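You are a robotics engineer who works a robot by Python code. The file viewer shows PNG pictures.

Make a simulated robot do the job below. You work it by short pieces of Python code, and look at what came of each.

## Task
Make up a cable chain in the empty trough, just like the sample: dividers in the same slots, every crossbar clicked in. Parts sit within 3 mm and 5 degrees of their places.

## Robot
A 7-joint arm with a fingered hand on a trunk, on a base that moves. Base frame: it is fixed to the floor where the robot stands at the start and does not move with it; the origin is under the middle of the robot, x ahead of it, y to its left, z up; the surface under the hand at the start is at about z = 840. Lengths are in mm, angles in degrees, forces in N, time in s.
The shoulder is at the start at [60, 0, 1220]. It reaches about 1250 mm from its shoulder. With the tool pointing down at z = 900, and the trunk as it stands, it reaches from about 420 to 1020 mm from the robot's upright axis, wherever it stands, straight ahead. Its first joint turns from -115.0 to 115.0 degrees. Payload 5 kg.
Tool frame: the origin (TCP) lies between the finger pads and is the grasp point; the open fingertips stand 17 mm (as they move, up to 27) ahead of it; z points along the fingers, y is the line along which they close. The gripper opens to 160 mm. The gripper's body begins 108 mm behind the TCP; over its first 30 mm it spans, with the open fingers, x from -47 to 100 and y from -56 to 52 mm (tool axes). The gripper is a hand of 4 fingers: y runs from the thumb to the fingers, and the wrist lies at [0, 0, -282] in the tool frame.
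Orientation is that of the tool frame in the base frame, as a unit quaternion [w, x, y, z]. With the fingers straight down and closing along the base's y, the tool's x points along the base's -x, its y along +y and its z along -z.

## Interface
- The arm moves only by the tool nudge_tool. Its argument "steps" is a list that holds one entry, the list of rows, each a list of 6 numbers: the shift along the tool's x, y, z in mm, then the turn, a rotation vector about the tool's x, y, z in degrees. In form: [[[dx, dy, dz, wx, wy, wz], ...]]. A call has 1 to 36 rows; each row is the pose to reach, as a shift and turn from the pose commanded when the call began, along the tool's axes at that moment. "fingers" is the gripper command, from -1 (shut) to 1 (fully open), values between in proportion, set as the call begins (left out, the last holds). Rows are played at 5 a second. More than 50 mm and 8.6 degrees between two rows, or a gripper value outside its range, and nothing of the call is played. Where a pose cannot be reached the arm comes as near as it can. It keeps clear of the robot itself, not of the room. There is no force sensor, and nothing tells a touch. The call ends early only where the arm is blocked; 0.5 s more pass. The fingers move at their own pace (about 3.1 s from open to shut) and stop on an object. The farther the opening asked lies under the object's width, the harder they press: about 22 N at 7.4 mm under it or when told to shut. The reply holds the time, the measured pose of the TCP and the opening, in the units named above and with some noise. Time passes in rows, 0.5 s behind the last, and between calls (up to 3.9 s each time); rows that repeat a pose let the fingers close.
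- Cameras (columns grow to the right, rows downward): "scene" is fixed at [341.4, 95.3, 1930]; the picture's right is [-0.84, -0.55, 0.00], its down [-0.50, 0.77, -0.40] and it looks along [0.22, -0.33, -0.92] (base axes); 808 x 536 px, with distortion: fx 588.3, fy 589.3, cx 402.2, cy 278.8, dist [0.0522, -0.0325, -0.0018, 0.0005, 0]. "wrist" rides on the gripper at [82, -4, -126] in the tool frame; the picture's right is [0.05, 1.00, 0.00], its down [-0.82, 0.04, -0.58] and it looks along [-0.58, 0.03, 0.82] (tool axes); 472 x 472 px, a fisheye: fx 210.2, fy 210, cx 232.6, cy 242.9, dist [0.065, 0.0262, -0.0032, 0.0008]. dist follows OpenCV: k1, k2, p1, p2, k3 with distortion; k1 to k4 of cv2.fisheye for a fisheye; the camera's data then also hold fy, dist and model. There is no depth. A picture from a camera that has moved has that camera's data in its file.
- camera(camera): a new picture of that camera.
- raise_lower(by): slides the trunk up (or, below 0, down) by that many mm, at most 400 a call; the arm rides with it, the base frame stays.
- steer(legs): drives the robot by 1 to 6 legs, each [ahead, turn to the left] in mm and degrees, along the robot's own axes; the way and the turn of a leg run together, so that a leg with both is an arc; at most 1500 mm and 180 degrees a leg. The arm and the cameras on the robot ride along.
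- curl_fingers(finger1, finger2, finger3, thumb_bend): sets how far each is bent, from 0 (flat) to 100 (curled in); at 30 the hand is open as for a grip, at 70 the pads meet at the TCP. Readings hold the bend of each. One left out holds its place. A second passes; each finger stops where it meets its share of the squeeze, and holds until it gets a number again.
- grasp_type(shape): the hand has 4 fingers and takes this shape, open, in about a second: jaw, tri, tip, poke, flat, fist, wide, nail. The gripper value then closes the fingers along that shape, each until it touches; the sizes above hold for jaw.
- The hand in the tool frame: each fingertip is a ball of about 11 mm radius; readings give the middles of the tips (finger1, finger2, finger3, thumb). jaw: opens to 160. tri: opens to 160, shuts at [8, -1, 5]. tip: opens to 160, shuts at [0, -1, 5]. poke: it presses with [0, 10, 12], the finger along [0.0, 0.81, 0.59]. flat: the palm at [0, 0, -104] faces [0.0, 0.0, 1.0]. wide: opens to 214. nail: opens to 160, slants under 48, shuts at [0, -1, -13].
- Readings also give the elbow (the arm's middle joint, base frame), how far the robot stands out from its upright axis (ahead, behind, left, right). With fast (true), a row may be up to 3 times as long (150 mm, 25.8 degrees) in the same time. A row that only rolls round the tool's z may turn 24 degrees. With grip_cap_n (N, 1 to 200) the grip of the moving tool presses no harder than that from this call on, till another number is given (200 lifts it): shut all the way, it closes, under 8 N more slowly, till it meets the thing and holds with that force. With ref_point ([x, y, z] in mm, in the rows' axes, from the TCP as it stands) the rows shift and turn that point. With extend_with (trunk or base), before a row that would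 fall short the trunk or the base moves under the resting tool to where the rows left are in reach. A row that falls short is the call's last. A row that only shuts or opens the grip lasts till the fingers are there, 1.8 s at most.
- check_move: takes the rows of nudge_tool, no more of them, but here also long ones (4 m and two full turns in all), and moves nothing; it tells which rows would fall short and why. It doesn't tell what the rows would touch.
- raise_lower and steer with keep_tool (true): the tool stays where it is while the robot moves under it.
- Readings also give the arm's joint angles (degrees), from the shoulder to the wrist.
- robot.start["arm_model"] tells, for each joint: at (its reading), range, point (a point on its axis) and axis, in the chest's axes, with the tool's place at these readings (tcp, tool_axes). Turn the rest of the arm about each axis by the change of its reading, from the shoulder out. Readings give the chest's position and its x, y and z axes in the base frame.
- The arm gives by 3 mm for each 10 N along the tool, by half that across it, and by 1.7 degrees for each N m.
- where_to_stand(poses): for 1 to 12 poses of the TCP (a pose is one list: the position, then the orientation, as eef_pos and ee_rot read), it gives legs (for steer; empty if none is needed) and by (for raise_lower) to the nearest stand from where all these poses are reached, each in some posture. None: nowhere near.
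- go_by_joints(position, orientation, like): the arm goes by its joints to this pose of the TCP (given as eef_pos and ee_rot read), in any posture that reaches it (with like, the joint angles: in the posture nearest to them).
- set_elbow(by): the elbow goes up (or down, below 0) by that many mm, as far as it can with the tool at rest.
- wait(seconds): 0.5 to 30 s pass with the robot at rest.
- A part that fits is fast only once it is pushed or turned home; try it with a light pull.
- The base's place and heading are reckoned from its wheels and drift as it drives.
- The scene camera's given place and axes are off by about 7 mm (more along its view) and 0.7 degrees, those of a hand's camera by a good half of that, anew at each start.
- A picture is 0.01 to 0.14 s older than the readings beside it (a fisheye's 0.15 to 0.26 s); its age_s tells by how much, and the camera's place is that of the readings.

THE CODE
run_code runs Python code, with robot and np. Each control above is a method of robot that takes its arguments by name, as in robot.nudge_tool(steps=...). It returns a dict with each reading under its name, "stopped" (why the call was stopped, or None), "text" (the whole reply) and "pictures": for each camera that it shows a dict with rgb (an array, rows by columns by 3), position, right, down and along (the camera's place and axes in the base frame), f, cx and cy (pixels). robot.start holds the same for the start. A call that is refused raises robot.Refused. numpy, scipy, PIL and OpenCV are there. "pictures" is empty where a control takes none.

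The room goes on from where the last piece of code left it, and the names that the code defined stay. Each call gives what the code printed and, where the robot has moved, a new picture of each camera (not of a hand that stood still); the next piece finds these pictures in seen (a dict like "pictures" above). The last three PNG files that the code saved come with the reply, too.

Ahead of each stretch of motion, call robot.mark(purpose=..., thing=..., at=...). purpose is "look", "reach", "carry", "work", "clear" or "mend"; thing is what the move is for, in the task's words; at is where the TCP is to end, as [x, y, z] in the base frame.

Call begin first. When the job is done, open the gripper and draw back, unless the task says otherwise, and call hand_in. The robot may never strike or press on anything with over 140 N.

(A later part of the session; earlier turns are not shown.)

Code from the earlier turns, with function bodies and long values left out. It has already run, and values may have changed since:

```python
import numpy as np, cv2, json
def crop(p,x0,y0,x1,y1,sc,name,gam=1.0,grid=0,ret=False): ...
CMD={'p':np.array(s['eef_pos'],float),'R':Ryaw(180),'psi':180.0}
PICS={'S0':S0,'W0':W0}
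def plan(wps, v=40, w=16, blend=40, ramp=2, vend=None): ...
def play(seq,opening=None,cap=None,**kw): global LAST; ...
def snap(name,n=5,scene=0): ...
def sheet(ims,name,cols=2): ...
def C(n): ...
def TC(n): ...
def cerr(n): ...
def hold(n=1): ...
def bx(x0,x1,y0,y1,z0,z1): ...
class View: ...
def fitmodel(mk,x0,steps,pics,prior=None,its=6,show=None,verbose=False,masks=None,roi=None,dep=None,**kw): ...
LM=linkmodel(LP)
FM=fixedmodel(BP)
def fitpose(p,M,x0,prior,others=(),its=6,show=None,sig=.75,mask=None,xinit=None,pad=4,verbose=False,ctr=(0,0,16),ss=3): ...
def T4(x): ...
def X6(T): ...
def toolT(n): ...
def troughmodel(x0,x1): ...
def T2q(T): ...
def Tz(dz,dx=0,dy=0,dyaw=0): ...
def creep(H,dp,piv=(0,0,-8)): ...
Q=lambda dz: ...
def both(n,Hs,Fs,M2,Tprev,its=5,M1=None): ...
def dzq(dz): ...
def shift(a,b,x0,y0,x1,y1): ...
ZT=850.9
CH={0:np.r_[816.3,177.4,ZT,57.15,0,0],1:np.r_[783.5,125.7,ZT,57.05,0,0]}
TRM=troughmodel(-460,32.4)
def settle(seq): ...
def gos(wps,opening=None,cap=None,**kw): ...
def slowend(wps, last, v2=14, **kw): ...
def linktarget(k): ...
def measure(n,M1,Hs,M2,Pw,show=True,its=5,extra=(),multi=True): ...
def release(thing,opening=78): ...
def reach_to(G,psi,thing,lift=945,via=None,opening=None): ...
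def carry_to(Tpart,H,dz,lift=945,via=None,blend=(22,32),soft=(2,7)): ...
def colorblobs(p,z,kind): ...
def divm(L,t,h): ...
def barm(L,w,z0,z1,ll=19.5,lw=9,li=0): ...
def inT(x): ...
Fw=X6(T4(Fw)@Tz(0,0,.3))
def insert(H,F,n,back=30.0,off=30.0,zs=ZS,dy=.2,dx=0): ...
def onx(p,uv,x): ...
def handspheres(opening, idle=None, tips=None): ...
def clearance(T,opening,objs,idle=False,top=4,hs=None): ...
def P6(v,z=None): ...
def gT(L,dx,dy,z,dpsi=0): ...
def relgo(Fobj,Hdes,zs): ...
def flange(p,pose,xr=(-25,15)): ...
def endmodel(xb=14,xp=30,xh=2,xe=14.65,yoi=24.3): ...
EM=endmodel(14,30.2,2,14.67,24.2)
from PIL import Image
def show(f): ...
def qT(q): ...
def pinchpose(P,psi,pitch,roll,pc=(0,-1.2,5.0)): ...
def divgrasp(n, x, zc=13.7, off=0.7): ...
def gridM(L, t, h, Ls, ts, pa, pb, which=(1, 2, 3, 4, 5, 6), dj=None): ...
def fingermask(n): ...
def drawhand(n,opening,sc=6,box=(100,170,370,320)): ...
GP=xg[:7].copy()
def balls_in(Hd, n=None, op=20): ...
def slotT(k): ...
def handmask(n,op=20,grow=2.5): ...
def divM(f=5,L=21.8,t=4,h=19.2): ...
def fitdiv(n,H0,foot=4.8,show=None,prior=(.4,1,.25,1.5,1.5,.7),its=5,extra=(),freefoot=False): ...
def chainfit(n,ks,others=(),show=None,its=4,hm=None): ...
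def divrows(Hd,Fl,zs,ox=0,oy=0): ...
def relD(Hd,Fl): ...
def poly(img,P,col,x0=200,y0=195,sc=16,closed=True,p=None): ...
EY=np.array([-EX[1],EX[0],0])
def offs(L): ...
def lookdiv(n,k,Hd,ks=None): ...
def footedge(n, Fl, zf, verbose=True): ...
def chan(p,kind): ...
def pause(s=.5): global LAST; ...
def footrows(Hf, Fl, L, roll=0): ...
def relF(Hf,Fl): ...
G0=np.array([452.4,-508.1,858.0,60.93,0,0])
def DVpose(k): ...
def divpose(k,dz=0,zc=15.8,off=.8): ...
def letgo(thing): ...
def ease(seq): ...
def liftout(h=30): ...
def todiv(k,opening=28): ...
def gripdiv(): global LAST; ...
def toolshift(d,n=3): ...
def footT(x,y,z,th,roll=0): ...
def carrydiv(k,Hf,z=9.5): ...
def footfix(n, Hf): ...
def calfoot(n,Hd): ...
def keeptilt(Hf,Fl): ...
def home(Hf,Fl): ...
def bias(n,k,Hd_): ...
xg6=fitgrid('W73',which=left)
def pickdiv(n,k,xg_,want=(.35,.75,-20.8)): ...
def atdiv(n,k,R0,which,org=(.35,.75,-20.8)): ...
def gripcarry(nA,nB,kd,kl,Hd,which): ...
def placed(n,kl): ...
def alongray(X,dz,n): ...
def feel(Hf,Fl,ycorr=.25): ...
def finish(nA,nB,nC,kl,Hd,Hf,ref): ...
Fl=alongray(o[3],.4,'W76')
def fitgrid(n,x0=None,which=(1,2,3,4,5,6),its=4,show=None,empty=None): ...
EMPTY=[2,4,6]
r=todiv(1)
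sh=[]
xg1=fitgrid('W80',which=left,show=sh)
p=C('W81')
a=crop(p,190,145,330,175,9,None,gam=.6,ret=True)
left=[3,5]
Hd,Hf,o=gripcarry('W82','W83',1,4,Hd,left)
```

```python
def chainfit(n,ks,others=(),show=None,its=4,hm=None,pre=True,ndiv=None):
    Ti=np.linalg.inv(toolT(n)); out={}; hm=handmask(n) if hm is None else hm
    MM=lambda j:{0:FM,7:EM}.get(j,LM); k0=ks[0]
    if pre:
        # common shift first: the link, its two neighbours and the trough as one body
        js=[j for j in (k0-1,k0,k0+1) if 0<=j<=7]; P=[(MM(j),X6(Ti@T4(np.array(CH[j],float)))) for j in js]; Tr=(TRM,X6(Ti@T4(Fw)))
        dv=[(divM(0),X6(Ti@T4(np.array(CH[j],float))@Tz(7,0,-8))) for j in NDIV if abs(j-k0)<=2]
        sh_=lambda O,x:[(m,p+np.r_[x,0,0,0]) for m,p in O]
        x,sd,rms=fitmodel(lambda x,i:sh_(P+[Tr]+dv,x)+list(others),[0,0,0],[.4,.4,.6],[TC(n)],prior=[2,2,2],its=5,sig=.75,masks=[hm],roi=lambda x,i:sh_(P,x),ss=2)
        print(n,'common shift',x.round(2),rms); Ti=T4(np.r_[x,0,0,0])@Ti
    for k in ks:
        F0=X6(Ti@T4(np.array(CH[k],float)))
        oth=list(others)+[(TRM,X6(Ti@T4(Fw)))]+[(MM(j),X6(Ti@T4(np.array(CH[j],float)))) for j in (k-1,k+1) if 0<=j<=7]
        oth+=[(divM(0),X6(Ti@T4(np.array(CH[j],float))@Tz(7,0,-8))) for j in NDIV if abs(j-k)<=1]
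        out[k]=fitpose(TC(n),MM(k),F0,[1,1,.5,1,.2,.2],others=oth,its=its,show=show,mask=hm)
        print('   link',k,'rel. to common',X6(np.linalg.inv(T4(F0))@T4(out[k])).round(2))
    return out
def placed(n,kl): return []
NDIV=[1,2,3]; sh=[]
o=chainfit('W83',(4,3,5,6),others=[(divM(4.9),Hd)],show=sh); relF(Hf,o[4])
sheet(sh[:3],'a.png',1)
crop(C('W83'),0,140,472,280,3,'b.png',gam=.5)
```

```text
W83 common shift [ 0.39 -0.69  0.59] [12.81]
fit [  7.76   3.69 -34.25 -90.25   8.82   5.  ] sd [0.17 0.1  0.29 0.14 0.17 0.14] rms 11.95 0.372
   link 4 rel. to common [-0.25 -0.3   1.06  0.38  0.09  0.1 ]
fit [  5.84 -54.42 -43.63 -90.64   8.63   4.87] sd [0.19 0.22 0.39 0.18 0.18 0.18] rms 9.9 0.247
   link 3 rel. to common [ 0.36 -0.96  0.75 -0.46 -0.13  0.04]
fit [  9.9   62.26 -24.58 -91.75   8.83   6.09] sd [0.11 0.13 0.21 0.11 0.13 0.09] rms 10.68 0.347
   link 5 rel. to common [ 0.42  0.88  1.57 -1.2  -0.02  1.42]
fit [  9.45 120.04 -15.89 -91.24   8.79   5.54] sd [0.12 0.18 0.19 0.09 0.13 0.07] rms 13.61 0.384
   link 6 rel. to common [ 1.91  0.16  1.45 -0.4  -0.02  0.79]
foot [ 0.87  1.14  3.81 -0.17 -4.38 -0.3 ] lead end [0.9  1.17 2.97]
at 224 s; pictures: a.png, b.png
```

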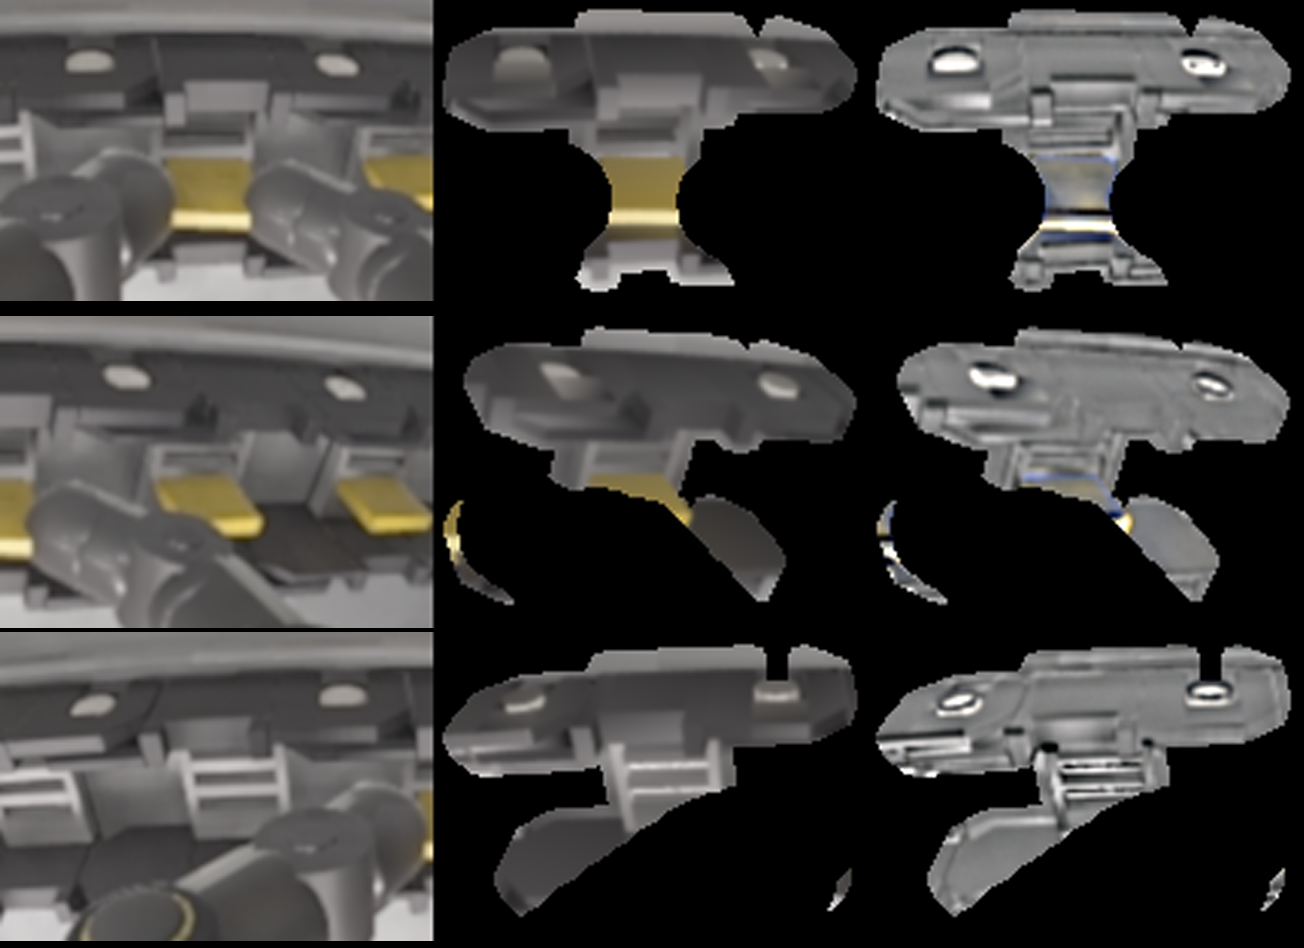

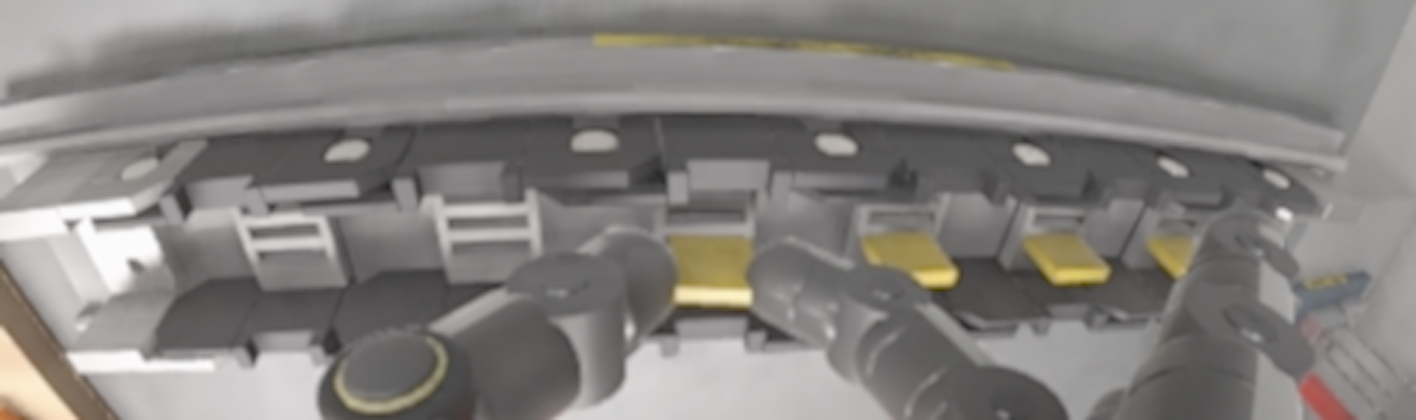

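```python
def cost(v,objs):
    ID=v.ids(objs); A=v.basis(ID); L=v.reg(); I=v.I-v.I.mean(0); c=np.linalg.solve(A.T@A+L,A.T@I); r=I-A@c
    return np.mean(np.log1p((r**2).mean(1)/144))
def chainfit(n,ks,others=(),show=None,its=4,hm=None,pre=True):
    Ti=np.linalg.inv(toolT(n)); out={}; hm=handmask(n) if hm is None else hm
    MM=lambda j:{0:FM,7:EM}.get(j,LM); k0=ks[0]
    if pre:
        js=[j for j in (k0-1,k0,k0+1) if 0<=j<=7]; P=[(MM(j),X6(Ti@T4(np.array(CH[j],float)))) for j in js]; Tr=(TRM,X6(Ti@T4(Fw)))
        dv=[(divM(0),X6(Ti@T4(np.array(CH[j],float))@Tz(7,0,-8))) for j in NDIV if abs(j-k0)<=2]
        sh_=lambda O,x:[(m,p+np.r_[x,0,0,0]) for m,p in O]
        v=View(TC(n),P,sig=.9,mask=hm,ss=2); f=lambda x:cost(v,sh_(P+[Tr]+dv,x)+list(others)); x=np.zeros(3)
        for ax,st in ((0,np.arange(-3.6,3.7,.9)),(1,np.arange(-2,2.1,1))):
            cs=[f(x+np.eye(3)[ax]*s_) for s_ in st]; x[ax]+=st[int(np.argmin(cs))]
        x,sd,rms=fitmodel(lambda x,i:sh_(P+[Tr]+dv,x)+list(others),x,[.4,.4,.6],[TC(n)],prior=[2,2,2],its=4,sig=.75,masks=[hm],roi=lambda x,i:sh_(P,x),ss=2)
        print(n,'common shift',x.round(2),rms); Ti=T4(np.r_[x,0,0,0])@Ti
    for k in ks:
        F0=X6(Ti@T4(np.array(CH[k],float)))
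        oth=list(others)+[(TRM,X6(Ti@T4(Fw)))]+[(MM(j),X6(Ti@T4(np.array(CH[j],float)))) for j in (k-1,k+1) if 0<=j<=7]
        oth+=[(divM(0),X6(Ti@T4(np.array(CH[j],float))@Tz(7,0,-8))) for j in NDIV if abs(j-k)<=1]
        out[k]=fitpose(TC(n),MM(k),F0,[1,1,.7,1,.2,.2],others=oth,its=its,show=show,mask=hm)
        print('   link',k,'rel. to common',X6(np.linalg.inv(T4(F0))@T4(out[k])).round(2))
    return out
Hs=fitdiv('W83',Hd,foot=3.9,its=4,prior=(.8,.4,.2,1,.5,.5))
sh=[]
o=chainfit('W83',(4,5),others=[(divM(3.9),Hs)],show=sh); relF(Hf,o[4])
sheet(sh[:3],'a.png',1)
```

```text
W83 divider [ -0.81   0.45 -20.35 -91.48   4.6    4.66] [0.16 0.19 0.17 0.35 0.43 0.38] balls [-18.2  -6.2  20.3  -3. ] foot 3.9 [6.95]
W83 common shift [-2.41 -0.74 -0.17] [9.03]
fit [  5.91   3.53 -35.41 -90.56   8.62   5.15] sd [0.15 0.09 0.22 0.1  0.15 0.13] rms 5.36 0.121
   link 4 rel. to common [-0.09  0.62  0.6   0.09 -0.13  0.3 ]
fit [  7.35  62.13 -25.05 -90.6    8.93   5.06] sd [0.11 0.13 0.2  0.09 0.13 0.1 ] rms 6.42 0.173
   link 5 rel. to common [ 0.44  1.15  1.85 -0.08  0.18  0.22]
foot [ 0.59  3.12  4.78  0.13 -4.16 -0.51] lead end [0.62 3.1  3.98]
at 224 s; pictures: a.png
```

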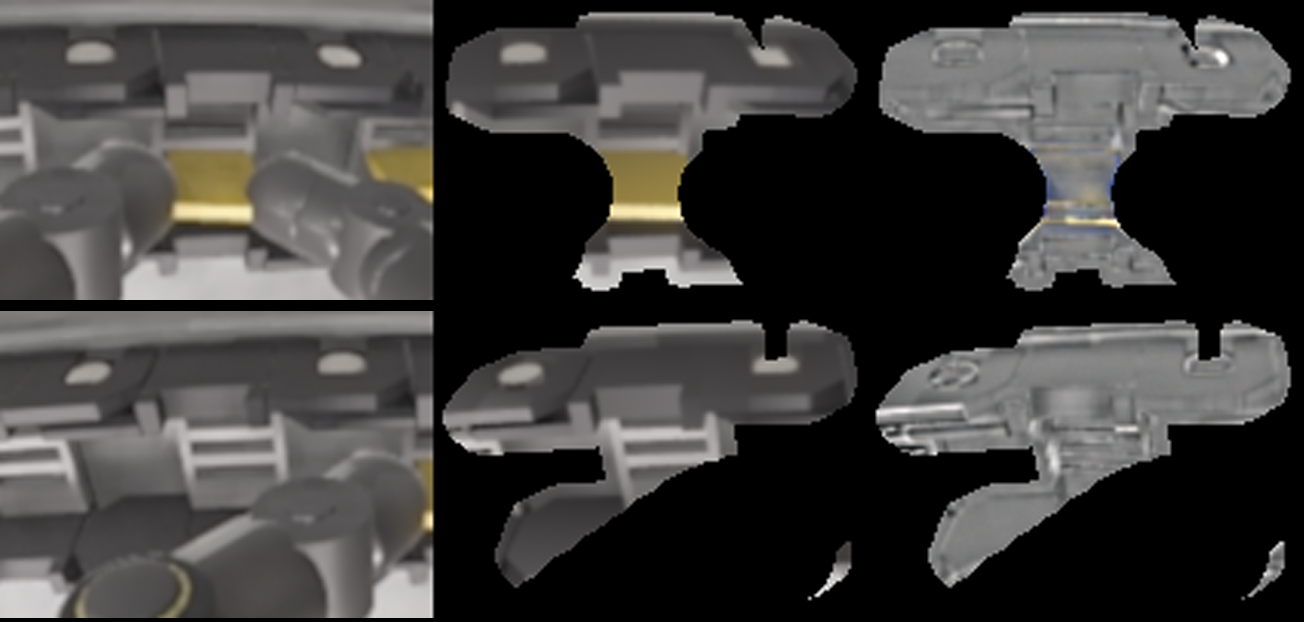

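```python
Fl=alongray(o[4],.3,'W83'); D=relF(Hf,Fl); le=(D@[-11,0,0,1])[:3]+[11,0,0]
d=np.array([.9,.1,2.3])-le
play(offs([d*[.7,.7,.4],d,d,d]))
snap('W84',8); cerr('W84')
o=chainfit('W84',(4,5),others=[(divM(3.9),Hs)]); relF(Hf,o[4]); print(footfix('W84',Hf))
crop(C('W84'),180,185,300,260,11,'a.png',gam=.5)
```

```text
foot [ 0.64  2.95  4.5   0.13 -4.16 -0.51] lead end [0.67 2.93 3.7 ]
t 224.4 pos [689.2, -30.9, 885.3] cmd [689.1 -31.9 886.5] psi 147.4 err [ 0.1  1.  -1.2] roterr [-0.31 -0.12 -0.24] open 136.6 stopped None
   tips [[30.3, 127.2, -16.0], [-0.5, 18.6, 4.8], [-30.1, 123.7, -12.8], [0.4, -20.8, 2.6]] J [13.2, 41.7, 9.8, 114.8, -3.1, 15.7, -61.4] chestz 1220.6
W84 est-cmd [ 0.45  1.4  -0.64] cam [ 0.8  1.8 -0. ] read [ 0.1  1.  -1.2] rot(world) [ 0.16 -0.36  0.16]
W84 common shift [-1.74  1.25  0.11] [8.37]
fit [  9.61   4.46 -33.66 -90.44   8.72   5.11] sd [0.15 0.09 0.22 0.1  0.16 0.13] rms 5.12 0.116
   link 4 rel. to common [-0.13  0.29  0.29  0.17 -0.07  0.23]
fit [ 11.23  63.12 -23.23 -90.71   9.01   5.18] sd [0.1  0.11 0.18 0.08 0.12 0.09] rms 6.41 0.168
   link 5 rel. to common [ 0.34  1.03  1.54 -0.21  0.21  0.35]
foot [ 1.78 -0.71  3.52  0.02 -4.27 -0.44] lead end [ 1.81 -0.71  2.7 ]
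W84 edge [0.4 0.2] ends [-10.7   11.35]
[0.2  0.05]
at 224 s; pictures: scene, wrist, a.png
```

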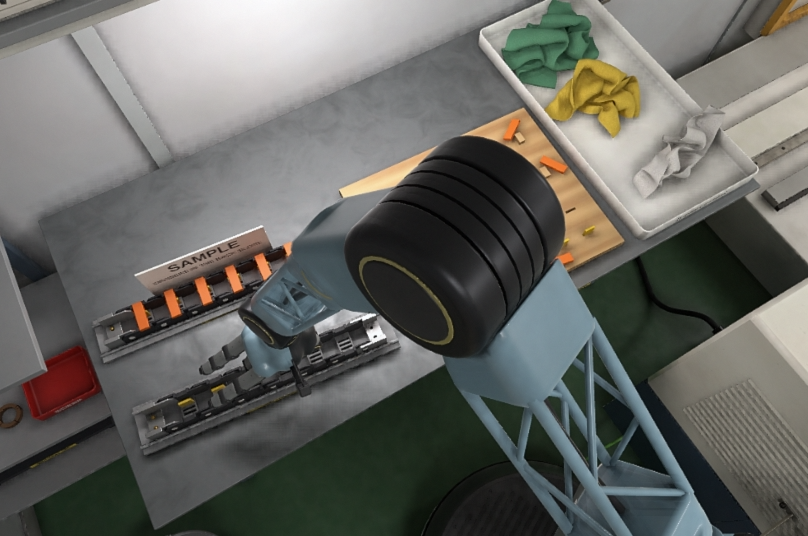

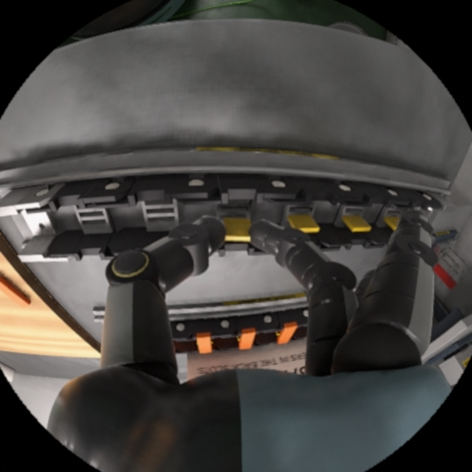

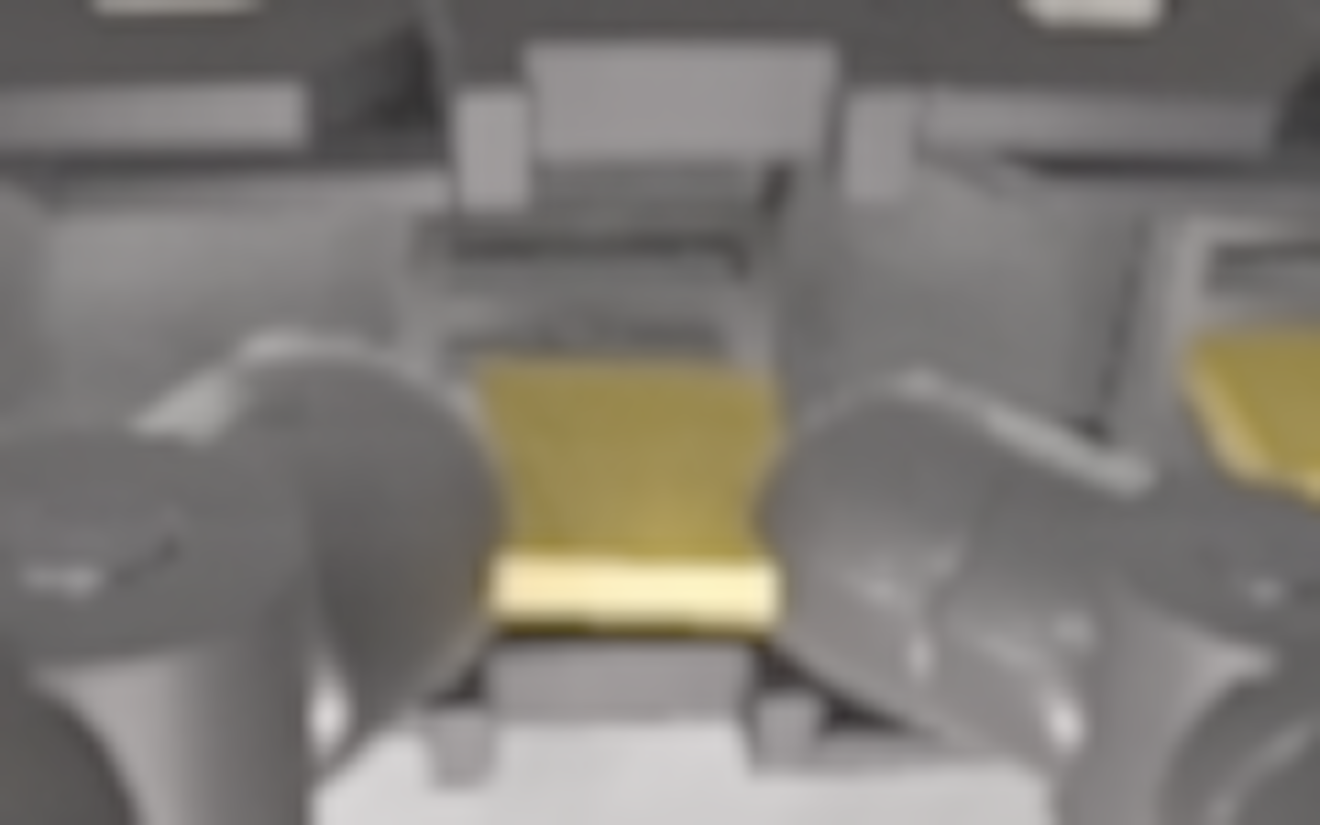

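```python
def finish(nA,nB,nC,kl,Hs,Hf,ref):
    snap(nA,8)
    o=chainfit(nA,(kl,),others=[(divM(3.9),Hs)]); s=shift(PICS[ref],PICS[nA],222,230,256,246); print('slip',s)
    D=relF(Hf,o[kl]); le=(D@[-11,0,0,1])[:3]+[11,0,0]
    if le[2]>-1.2 or s[1]>.45 or abs(le[1])>1.3:
        crop(C(nA),180,185,300,260,11,'a.png',gam=.5); print('NOT IN'); return o
    home(Hf,o[kl]); snap(nB,6)
    o=chainfit(nB,(kl,),others=[(divM(3.9),Hs)]); D=relF(Hf,o[kl]); print('slip',shift(PICS[ref],PICS[nB],222,230,256,246))
    if D[2,3]<-4.2:
        letgo('divider'); NDIV.append(kl); snap(nC,6); crop(C(nC),180,185,340,260,8,'a.png',gam=.5)
    else: crop(C(nB),180,185,300,260,11,'a.png',gam=.5); print('NOT HOME')
    return o
feel(Hf,alongray(o[4],.3,'W84'),.45)
o=finish('W85','W86','W87',4,Hs,Hf,'W84')
```

```text
foot [ 1.83 -0.87  3.24  0.02 -4.27 -0.44] lead end [ 1.86 -0.88  2.42]
t 226.9 pos [688.1, -30.5, 882.2] cmd [688.2 -32.5 882.1] psi 147.4 err [-0.1  2.   0.1] roterr [-0.31 -0.12 -0.24] open 136.6 stopped None
   tips [[30.3, 127.2, -16.0], [-0.5, 18.6, 4.8], [-30.1, 123.7, -12.8], [0.4, -20.8, 2.6]] J [13.2, 42.1, 9.7, 114.8, -3.1, 15.3, -61.4] chestz 1220.6
W85 common shift [-0.84  0.61  0.09] [8.65]
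fit [  9.16   3.34 -30.03 -90.31   8.68   5.26] sd [0.15 0.09 0.2  0.1  0.16 0.12] rms 4.91 0.103
   link 4 rel. to common [-0.17  0.65  0.62  0.35 -0.03  0.37]
slip [-0.08  0.08]
foot [ 1.2  -0.59 -0.24 -0.1  -4.24 -0.57] lead end [ 1.23 -0.57 -1.06]
NOT IN
at 227 s; pictures: scene, wrist, a.png
```

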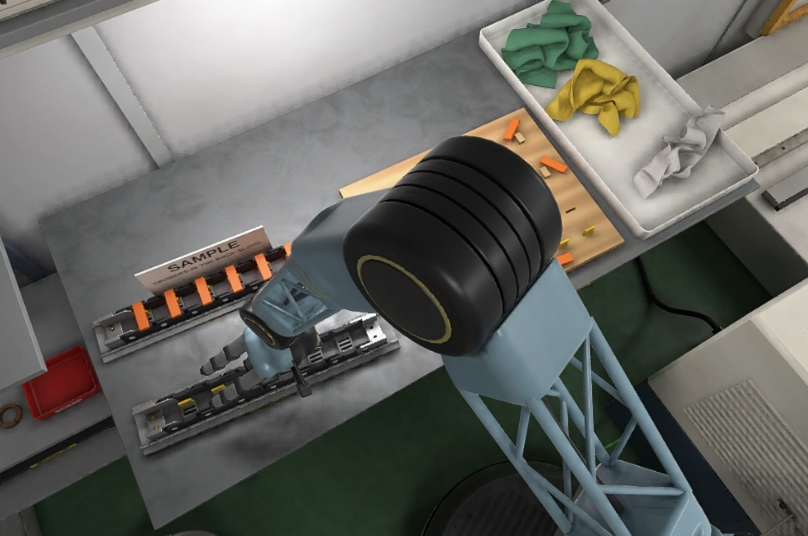

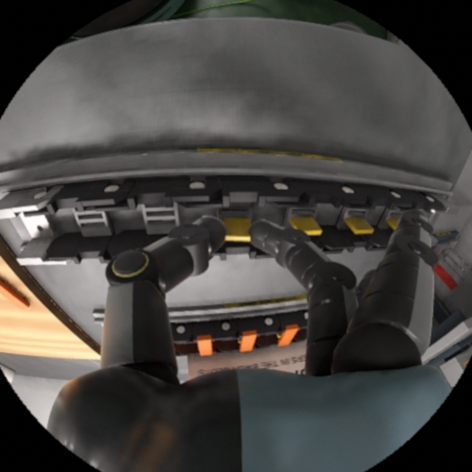

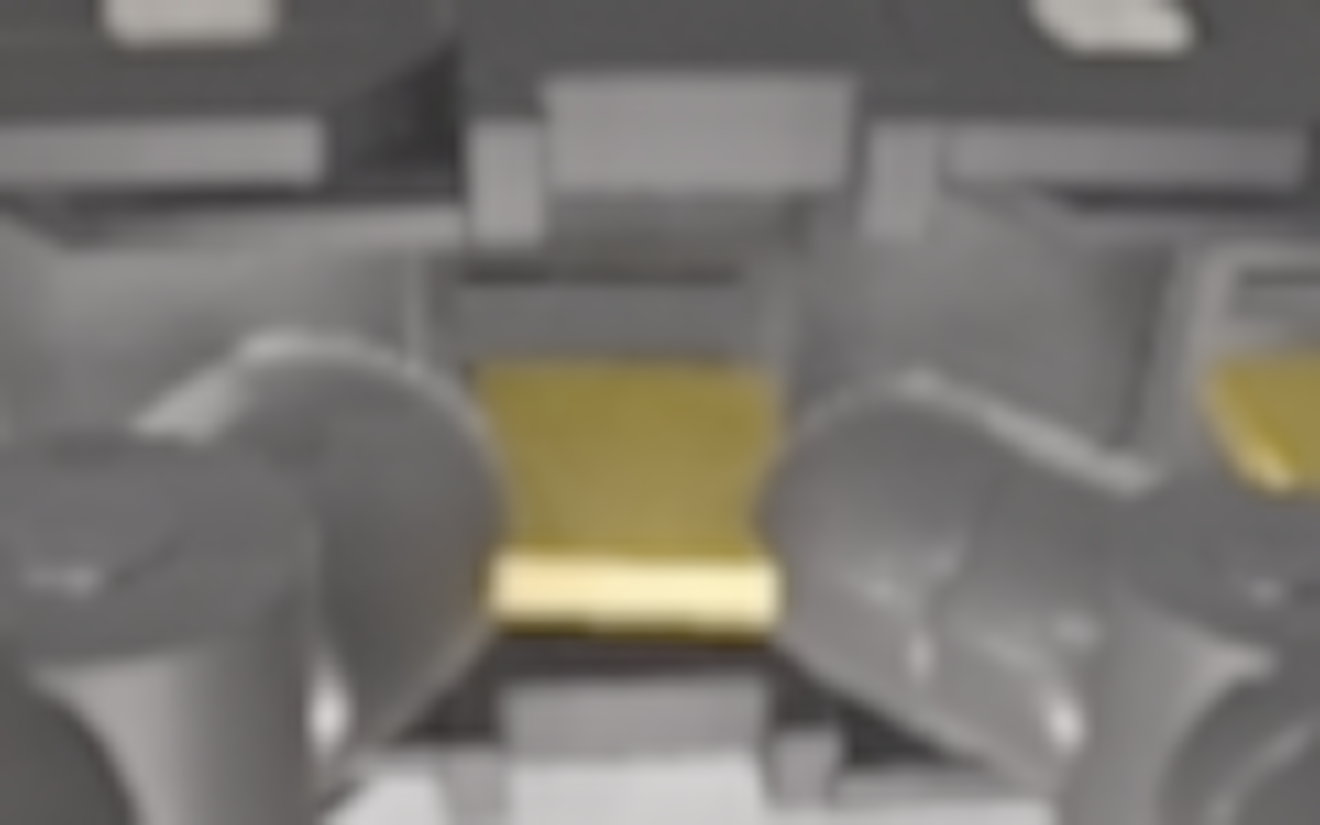

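```python
def home(Hf,Fl):
    D=relF(Hf,Fl); le=(D@[-11,0,0,1])[:3]+[11,0,0]; th,ro=keeptilt(Hf,Fl); y=np.clip(le[1],-.45,.3); z=le[2]
    L=[(.1,y,z-.4,th*.8),(0,y,z-1.3,th*.5),(0,y,-4.8,th*.2),(.1,y,-6.1,0),(.1,y,-6.7,0),(.1,y,-6.7,0)]
    if z>-1.9: L=[(.2,y,z+.2,th),(-.5,y,z,th),(-.5,y,z-.7,th*.85),(-.3,y,z-1.7,th*.55),(-.1,y,-4.3,th*.25),(0,y,-5.6,0),(0,y,-6.1,0),(0,y,-6.1,0)]
    seq=footrows(Hf,Fl,L,roll=ro)
    for q in seq: q[3]=CMD['psi']
    robot.mark(purpose='work',thing='divider',at=[round(float(g)) for g in seq[-1][:3]])
    return play(seq)
def finish2(nB,nC,kl,Hs,Hf,ref,o):
    home(Hf,o[kl]); snap(nB,6)
    o=chainfit(nB,(kl,),others=[(divM(3.9),Hs)]); D=relF(Hf,o[kl]); s=shift(PICS[ref],PICS[nB],222,230,256,246); print('slip',s)
    if D[2,3]<-4.2 and s[1]<.8:
        letgo('divider'); NDIV.append(kl); snap(nC,6); crop(C(nC),180,185,340,260,8,'a.png',gam=.5)
    else: crop(C(nB),180,185,300,260,11,'a.png',gam=.5); print('NOT HOME')
    return o
o=finish2('W86','W87',4,Hs,Hf,'W84',o)
```

```text
foot [ 1.2  -0.59 -0.24 -0.1  -4.24 -0.57] lead end [ 1.23 -0.57 -1.06]
t 228.6 pos [687.8, -30.7, 876.8] cmd [688.3 -31.9 876.4] psi 147.4 err [-0.5  1.2  0.4] roterr [ 0.01 -0.08 -0.13] open 136.5 stopped None
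   tips [[30.3, 127.2, -16.0], [-0.5, 18.6, 4.8], [-30.1, 123.7, -12.8], [0.4, -20.8, 2.6]] J [6.7, 42.6, 4.1, 113.0, -4.4, 18.5, -57.4] chestz 1219.8
W86 common shift [ 0.17  1.91 -0.7 ] [8.59]
fit [  9.06   1.07 -25.65 -90.21   4.24   5.34] sd [0.14 0.09 0.18 0.09 0.15 0.12] rms 5.6 0.13
   link 4 rel. to common [-0.17  0.53  0.11  0.32  0.09  0.6 ]
foot [-0.3  -0.92 -4.86 -0.61  0.17 -0.68] lead end [-0.3  -0.81 -4.83]
slip [-0.03  0.27]
t 229.9 pos [688.8, -31.8, 877.3] cmd [688.3 -31.9 876.4] psi 147.4 err [0.5 0.1 0.9] roterr [ 0.01 -0.08 -0.13] open 144.6 stopped None
   tips [[29.3, 127.2, -17.6], [-0.1, 26.8, 5.6], [-30.7, 123.5, -14.3], [0.1, -29.1, 3.8]] J [6.7, 42.7, 4.1, 113.0, -4.4, 18.3, -57.4] chestz 1219.7
   bend [0.0, 62.0, 1.0, 62.0]
at 230 s; pictures: scene, wrist, a.png
```

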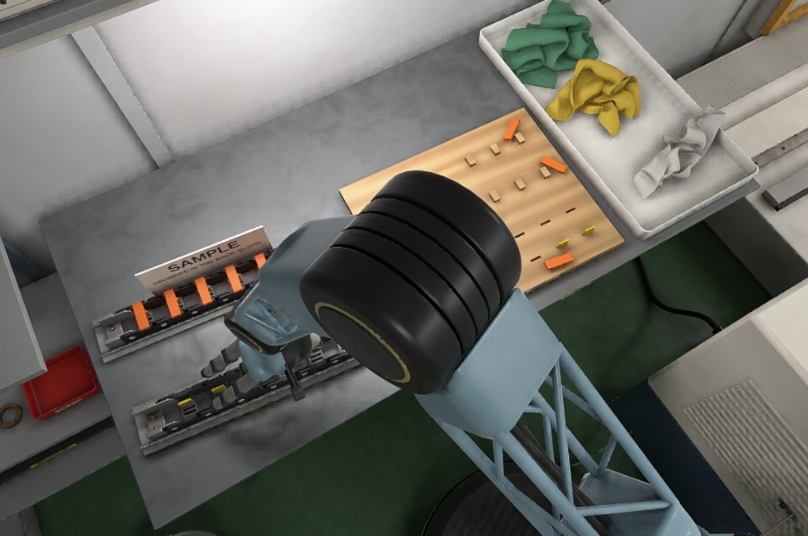

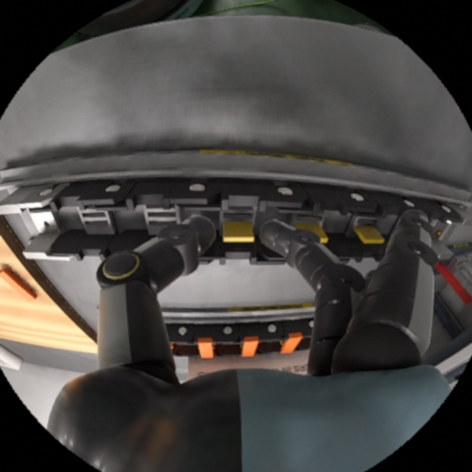

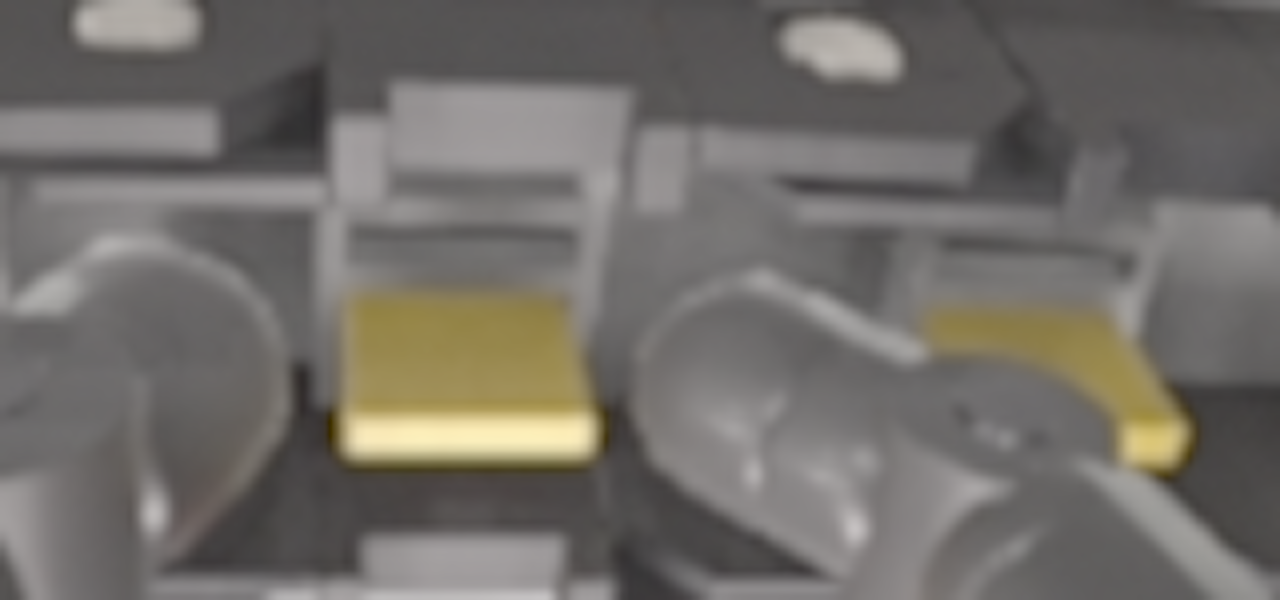

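```python
EMPTY=[1,2,4,6]; left=[3,5]
liftout(); r=todiv(3); print(r['bend'],r['shape'])
snap('W88',8); cerr('W88')
sh=[]; xg3=fitgrid('W88',which=left,show=sh); sheet(sh,'a.png',1)
D=X6(T4(xg3)@Tz(0,-62,60)); b=bias('W88',3,D); print(D.round(2),b)
if np.abs(b-[.3,1.3,-.5]).max()<2.5:
    pickdiv('W88',3,xg3,want=(.55,.75,-20.8))
    Hd=atdiv('W89',3,xg3,left)
```

```text
t 231.0 pos [688.2, -32.1, 904.6] cmd [688.3 -31.9 906.4] psi 147.4 err [-0.1 -0.2 -1.8] roterr [ 0.01 -0.08 -0.13] open 144.6 stopped None
   tips [[29.3, 127.2, -17.6], [-0.1, 26.8, 5.6], [-29.5, 126.3, -14.9], [0.1, -29.1, 3.8]] J [7.2, 39.8, 4.6, 113.5, -4.4, 20.8, -57.5] chestz 1219.7
t 235.3 pos [368.6, -532.8, 898.1] cmd [ 368.6 -533.2  900.1] psi 150.9 err [-0.   0.4 -2. ] roterr [-0.06  0.09  0.08] open 27.5 stopped None
   tips [[29.7, 123.4, -12.5], [-0.4, 24.6, 6.2], [-30.7, 122.9, -13.2], [-0.1, -27.2, 3.6]] J [75.6, 42.2, 16.3, 111.7, -10.8, 26.9, -114.7] chestz 1218.1
[2.0, 63.0, 2.0, 63.0] tip
W88 est-cmd [-0.19  1.92 -2.32] cam [-0.4  3.4 -2.6] read [-0.   0.4 -2. ] rot(world) [ 0.11 -0.01 -0.14]
W88 grid in tool [-58.28 -57.55 -50.92 -89.76   4.79   4.32] [0.1  0.09 0.16 0.07 0.13 0.08] [3.9] world [ 451.95 -507.58  855.8    61.01    0.21    0.35]
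[  1.29   4.11 -41.23 -89.76   4.79   4.32] [ 0.22  1.59 -0.71]
shift in tool [  0.74   3.36 -20.43] adj [-0.19  0.34 -0.05]
t 236.3 pos [368.8, -533.5, 878.9] cmd [ 368.2 -534.7  879.4] psi 150.9 err [ 0.6  1.2 -0.5] roterr [-0.06  0.08  0.19] open 27.7 stopped None
   tips [[29.7, 123.4, -12.5], [-0.4, 24.6, 6.2], [-30.7, 122.9, -13.2], [0.1, -26.1, 4.6]] J [75.1, 44.1, 15.6, 111.2, -11.4, 25.5, -114.4] chestz 1218.2
W89 grid in tool [-59.24 -60.1  -31.28 -89.66   4.78   4.26] [0.12 0.09 0.17 0.08 0.13 0.07] [3.91] world [ 452.31 -508.07  857.13   61.      0.24    0.25]
[  0.23   1.66 -21.66 -89.66   4.78   4.26] [[21.01, 0.91, 17.06], [-22.48, 1.1, 16.21]] bias [0.48 2.17 0.26]
at 236 s; pictures: scene, wrist, a.png
```

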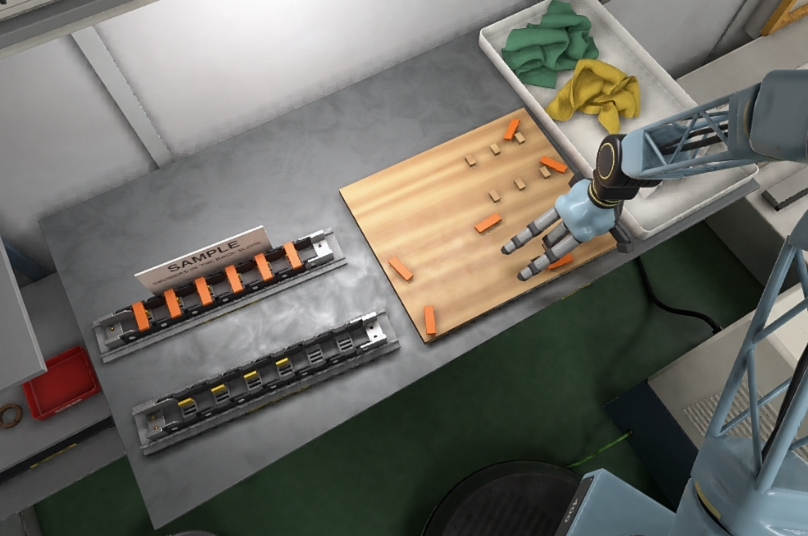

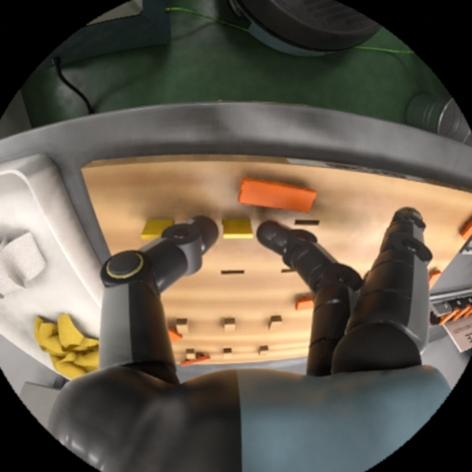

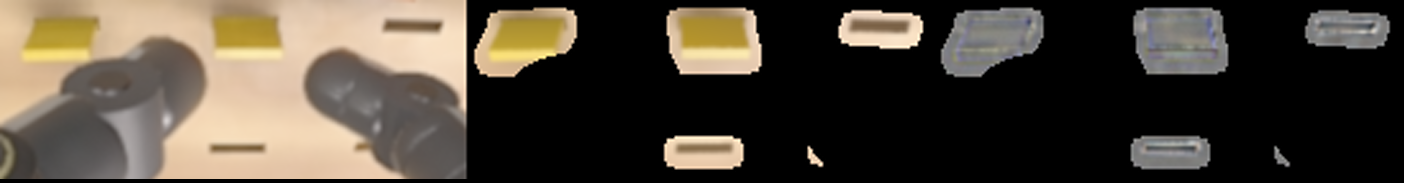

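```python
def gripcarry(nA,nB,kd,kl,Hd,which):
    gripdiv(); H0=Hd.copy()
    Hd=atdiv(nA,kd,Hd,which,org=Hd[:3]+[0,0,1.1])
    Hd[1]=.4*Hd[1]+.6*.9; Hd[2]=.5*(Hd[2]-20.4); Hd[3]=-90.8; Hd[4:]=.5*(Hd[4:]+[4.6,4.4]); Hf=X6(T4(Hd)@Tz(-3.9,-.2,-.4))
    Tl=T4(np.array(CH[kl],float)); q=T2q(Tl@footT(1,0,4.6,4)@np.linalg.inv(T4(Hf))); q[:3]-=np.array([.3,2.4,-.5])
    robot.mark(purpose='carry',thing='divider',at=[round(float(g)) for g in (Tl@footT(0,0,-5,0)@np.linalg.inv(T4(Hf)))[:3,3]])
    p=hold()[0]; pre=[p+np.array([0,0,z_,0,0,0]) for z_ in (3,10)]; a=p.copy(); a[2]=930; b=q.copy(); b[2]=935; b[:3]+=1.5*EY
    z0=CMD['p'][2]; CMD['p']=CMD['p']+[0,0,10]
    try: seq=plan([a,b,q],blend=[20,22],ramp=2)
    finally: CMD['p'][2]=z0
    play(pre+ease(seq))
    snap(nB,10); cerr(nB)
    Hs=fitdiv(nB,Hd,foot=3.9,its=4,prior=(.8,.4,.2,1,.5,.5))
    o=chainfit(nB,(kl,kl+1) if kl<6 else (6,5),others=[(divM(3.9),Hs)])
    Hf=calfoot(nB,Hd); print(Hf.round(2)); relF(Hf,o[kl])
    crop(C(nB),180,185,300,260,11,'a.png',gam=.5)
    return Hs,Hf,o
left=[5]
Hs,Hf,o=gripcarry('W90','W91',3,5,Hd,left)
```

```text
t 237.6 pos [368.9, -531.8, 878.5] cmd [ 368.2 -534.7  879.4] psi 150.9 err [ 0.7  2.9 -0.9] roterr [-0.09 -0.02  0.08] open 18.8 stopped None
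   tips [[30.2, 111.4, -3.0], [0.3, 17.9, 6.1], [-29.5, 111.2, -2.6], [0.1, -19.8, 3.1]] J [75.1, 44.2, 15.7, 111.2, -11.4, 25.4, -114.5] chestz 1218.1
t 238.6 pos [368.9, -531.9, 878.5] cmd [ 368.2 -534.7  879.4] psi 150.9 err [ 0.7  2.8 -0.9] roterr [ 0.02 -0.06  0.33] open 128.1 stopped None
   tips [[30.0, 118.6, -9.1], [0.3, 17.9, 6.1], [-29.8, 118.8, -9.0], [0.1, -19.8, 3.1]] J [75.2, 44.2, 15.7, 111.2, -11.3, 25.4, -114.5] chestz 1218.1
[6.0, 66.0, 6.0, 65.0]
W90 grid in tool [-58.99 -60.57 -29.96 -89.7    4.86   4.1 ] [0.15 0.1  0.24 0.14 0.23 0.11] [4.84] world [ 452.45 -506.86  857.66   60.91    0.35    0.02]
[  0.53   1.16 -20.43 -89.7    4.86   4.1 ] [[20.59, 0.49, 15.83], [-22.89, 0.65, 14.94]] bias [ 0.63  1.63 -0.99]
t 243.1 pos [656.9, -80.6, 886.7] cmd [655.3 -81.5 888. ] psi 147.5 err [ 1.6  0.9 -1.3] roterr [-0.17 -0.1  -0.25] open 130.5 stopped None
   tips [[30.4, 120.6, -11.1], [0.3, 17.9, 6.1], [-29.4, 120.8, -11.9], [0.1, -19.8, 3.1]] J [19.2, 40.3, 10.2, 118.4, 0.1, 14.4, -70.0] chestz 1220.2
W91 est-cmd [ 1.53  1.47 -0.86] cam [ 1.4  2.  -0.4] read [ 1.6  0.9 -1.3] rot(world) [-0.04 -0.27  0.22]
W91 divider [ -0.04   1.35 -20.32 -91.02   4.76   4.34] [0.18 0.27 0.17 0.4  0.45 0.43] balls [-18.3  -5.6  19.9  -2.1] foot 3.9 [7.12]
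W91 common shift [-1.15  1.19  0.05] [15.]
fit [  9.67   5.2  -34.75 -90.89   8.84   4.74] sd [0.14 0.1  0.21 0.09 0.16 0.12] rms 4.91 0.12
   link 5 rel. to common [-0.05 -0.15  0.51 -0.17 -0.01  0.26]
fit [ 11.76  63.58 -24.4  -91.2    8.95   4.77] sd [0.09 0.1  0.16 0.07 0.13 0.08] rms 12.06 0.26
   link 6 rel. to common [ 0.56  1.59  1.65 -0.19  0.07  0.35]
W91 edge [0.15 0.05] ends [-11.2  11.1]
[  0.88   1.72 -24.25 -90.8    4.73   4.25]
foot [ 1.96  0.2   4.57  0.43 -4.09 -0.51] lead end [1.99 0.12 3.79]
at 243 s; pictures: scene, wrist, a.png
```

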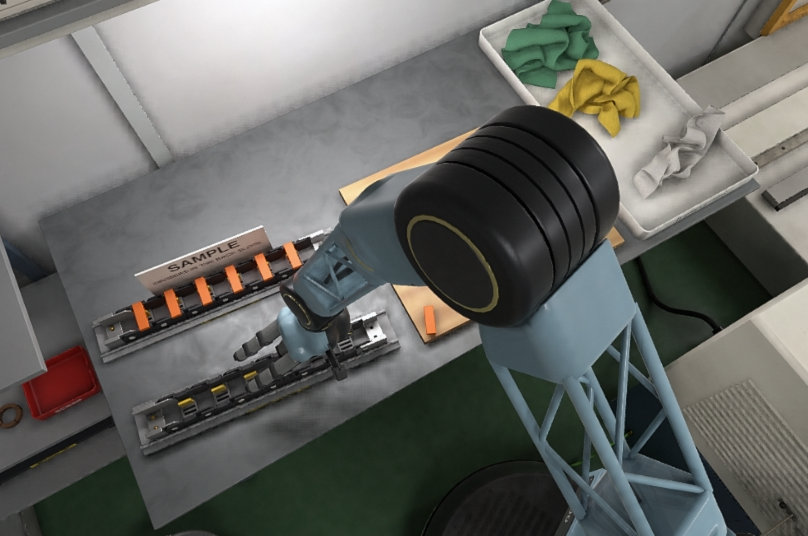

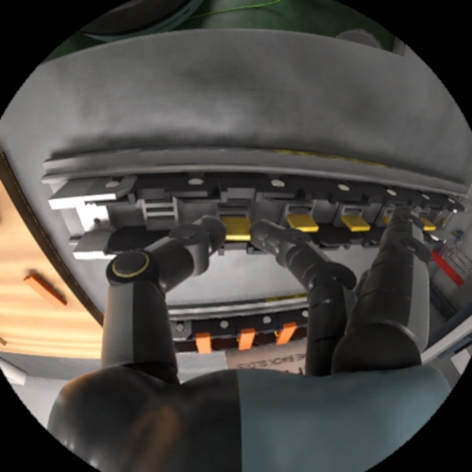

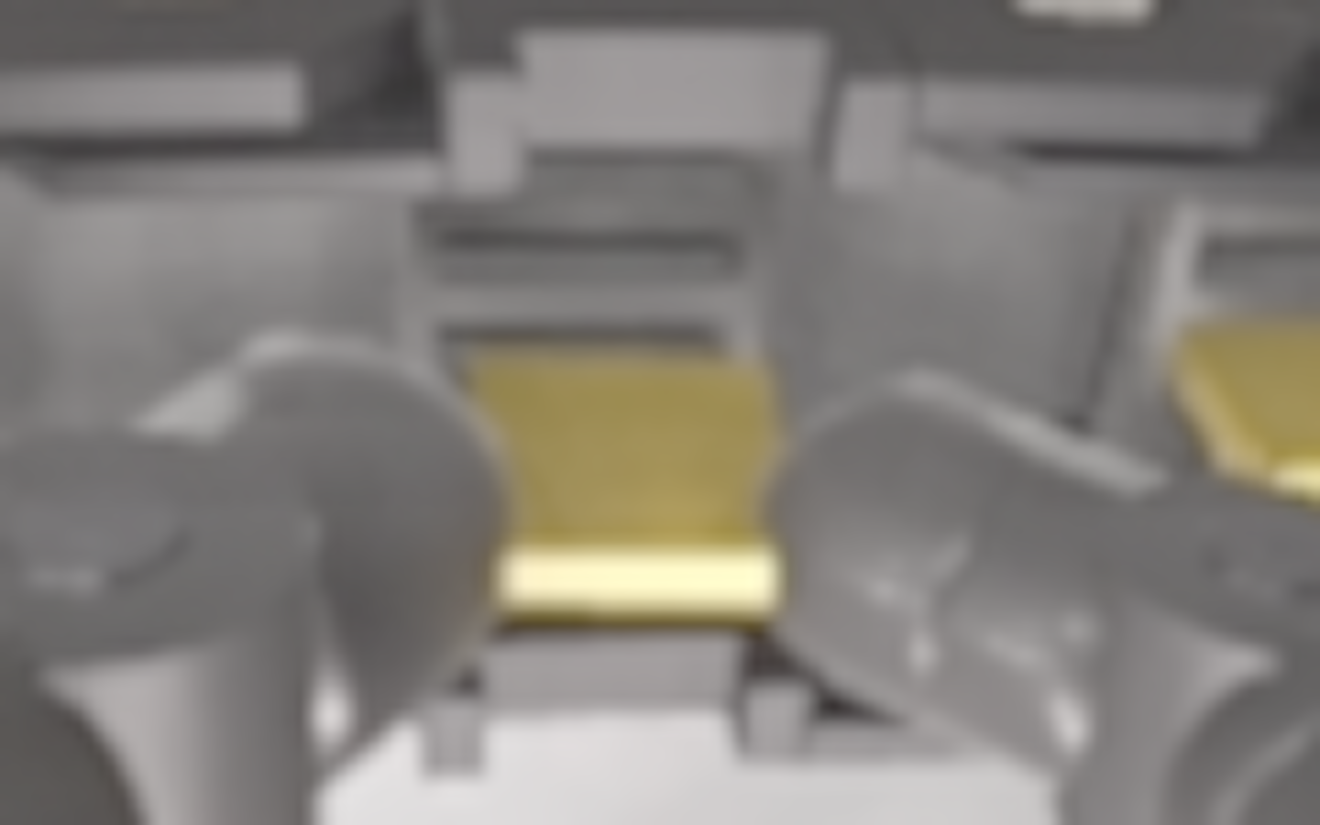

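```python
def feel(Hf,Fl,ycorr=.42):
    D=relF(Hf,Fl); le=(D@[-11,0,0,1])[:3]+[11,0,0]; dx=.7-le[0]; dy=-(le[1]+ycorr); dz=-le[2]
    L=[(dx,dy+y,min(0,dz+z)) for y,z in ((-.2,2.1),(-.6,1.2),(0,.8),(.6,.45),(0,.1),(-.5,-.3),(0,-.9),(0,-1.6),(0,-2.1),(0,-2.1),(0,-2.1))]
    return play(offs(L))
def finish(nA,nB,nC,kl,Hs,Hf,ref):
    snap(nA,8)
    o=chainfit(nA,(kl,),others=[(divM(3.9),Hs)]); s=shift(PICS[ref],PICS[nA],222,230,256,246); print('slip',s)
    D=relF(Hf,o[kl]); le=(D@[-11,0,0,1])[:3]+[11,0,0]
    if le[2]>-.85 or s[1]>.3 or abs(le[1]+.4)>.9:
        crop(C(nA),180,185,300,260,11,'a.png',gam=.5); print('NOT IN'); return o
    return finish2(nB,nC,kl,Hs,Hf,ref,o)
feel(Hf,o[5])
o=finish('W92','W93','W94',5,Hs,Hf,'W91')
```

```text
foot [ 1.96  0.2   4.57  0.43 -4.09 -0.51] lead end [1.99 0.12 3.79]
t 245.4 pos [656.2, -81.6, 883.8] cmd [655.  -82.9 882.1] psi 147.5 err [1.2 1.3 1.7] roterr [-0.17 -0.1  -0.25] open 130.5 stopped None
   tips [[30.4, 120.6, -11.1], [0.3, 17.9, 6.1], [-29.4, 120.8, -11.9], [0.1, -19.8, 3.1]] J [19.3, 40.8, 10.2, 118.3, 0.0, 13.9, -70.1] chestz 1220.2
W92 common shift [-1.04  1.11  0.26] [14.2]
fit [  9.38   3.18 -30.28 -90.8    8.92   4.91] sd [0.14 0.09 0.19 0.09 0.16 0.12] rms 5.08 0.12
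   link 5 rel. to common [-0.02 -0.14  0.55 -0.14  0.05  0.38]
slip [-0.15  0.19]
foot [ 0.62  0.08 -0.14  0.36 -4.18 -0.67] lead end [ 0.65  0.02 -0.94]
foot [ 0.62  0.08 -0.14  0.36 -4.18 -0.67] lead end [ 0.65  0.02 -0.94]
t 247.2 pos [656.2, -79.9, 876.9] cmd [655.6 -81.9 876.3] psi 147.5 err [0.6 2.  0.6] roterr [ 0.08 -0.13 -0.01] open 130.4 stopped None
   tips [[30.4, 120.6, -11.1], [-0.6, 19.2, 6.5], [-29.4, 120.8, -11.9], [0.1, -19.8, 3.1]] J [12.1, 41.1, 4.0, 117.0, -1.1, 16.2, -65.9] chestz 1220.2
W93 common shift [0.01 0.82 0.26] [13.37]
fit [  9.25   1.27 -25.77 -90.53   4.54   4.87] sd [0.15 0.09 0.19 0.09 0.15 0.12] rms 6.32 0.147
   link 5 rel. to common [-0.02 -0.17 -0.05 -0.04  0.1   0.46]
foot [-0.49 -0.21 -4.85 -0.28  0.17 -0.6 ] lead end [-0.49 -0.16 -4.82]
slip [0.24 0.48]
t 248.4 pos [655.9, -80.5, 875.4] cmd [655.6 -81.9 876.3] psi 147.5 err [ 0.3  1.4 -0.9] roterr [ 0.11 -0.02 -0.01] open 139.2 stopped None
   tips [[29.7, 122.5, -11.5], [0.2, 26.5, 6.0], [-29.1, 121.9, -12.2], [1.1, -28.5, 3.6]] J [12.2, 41.3, 4.1, 117.0, -1.1, 16.1, -65.9] chestz 1220.2
   bend [3.0, 62.0, 3.0, 62.0]
at 248 s; pictures: scene, wrist, a.png
```

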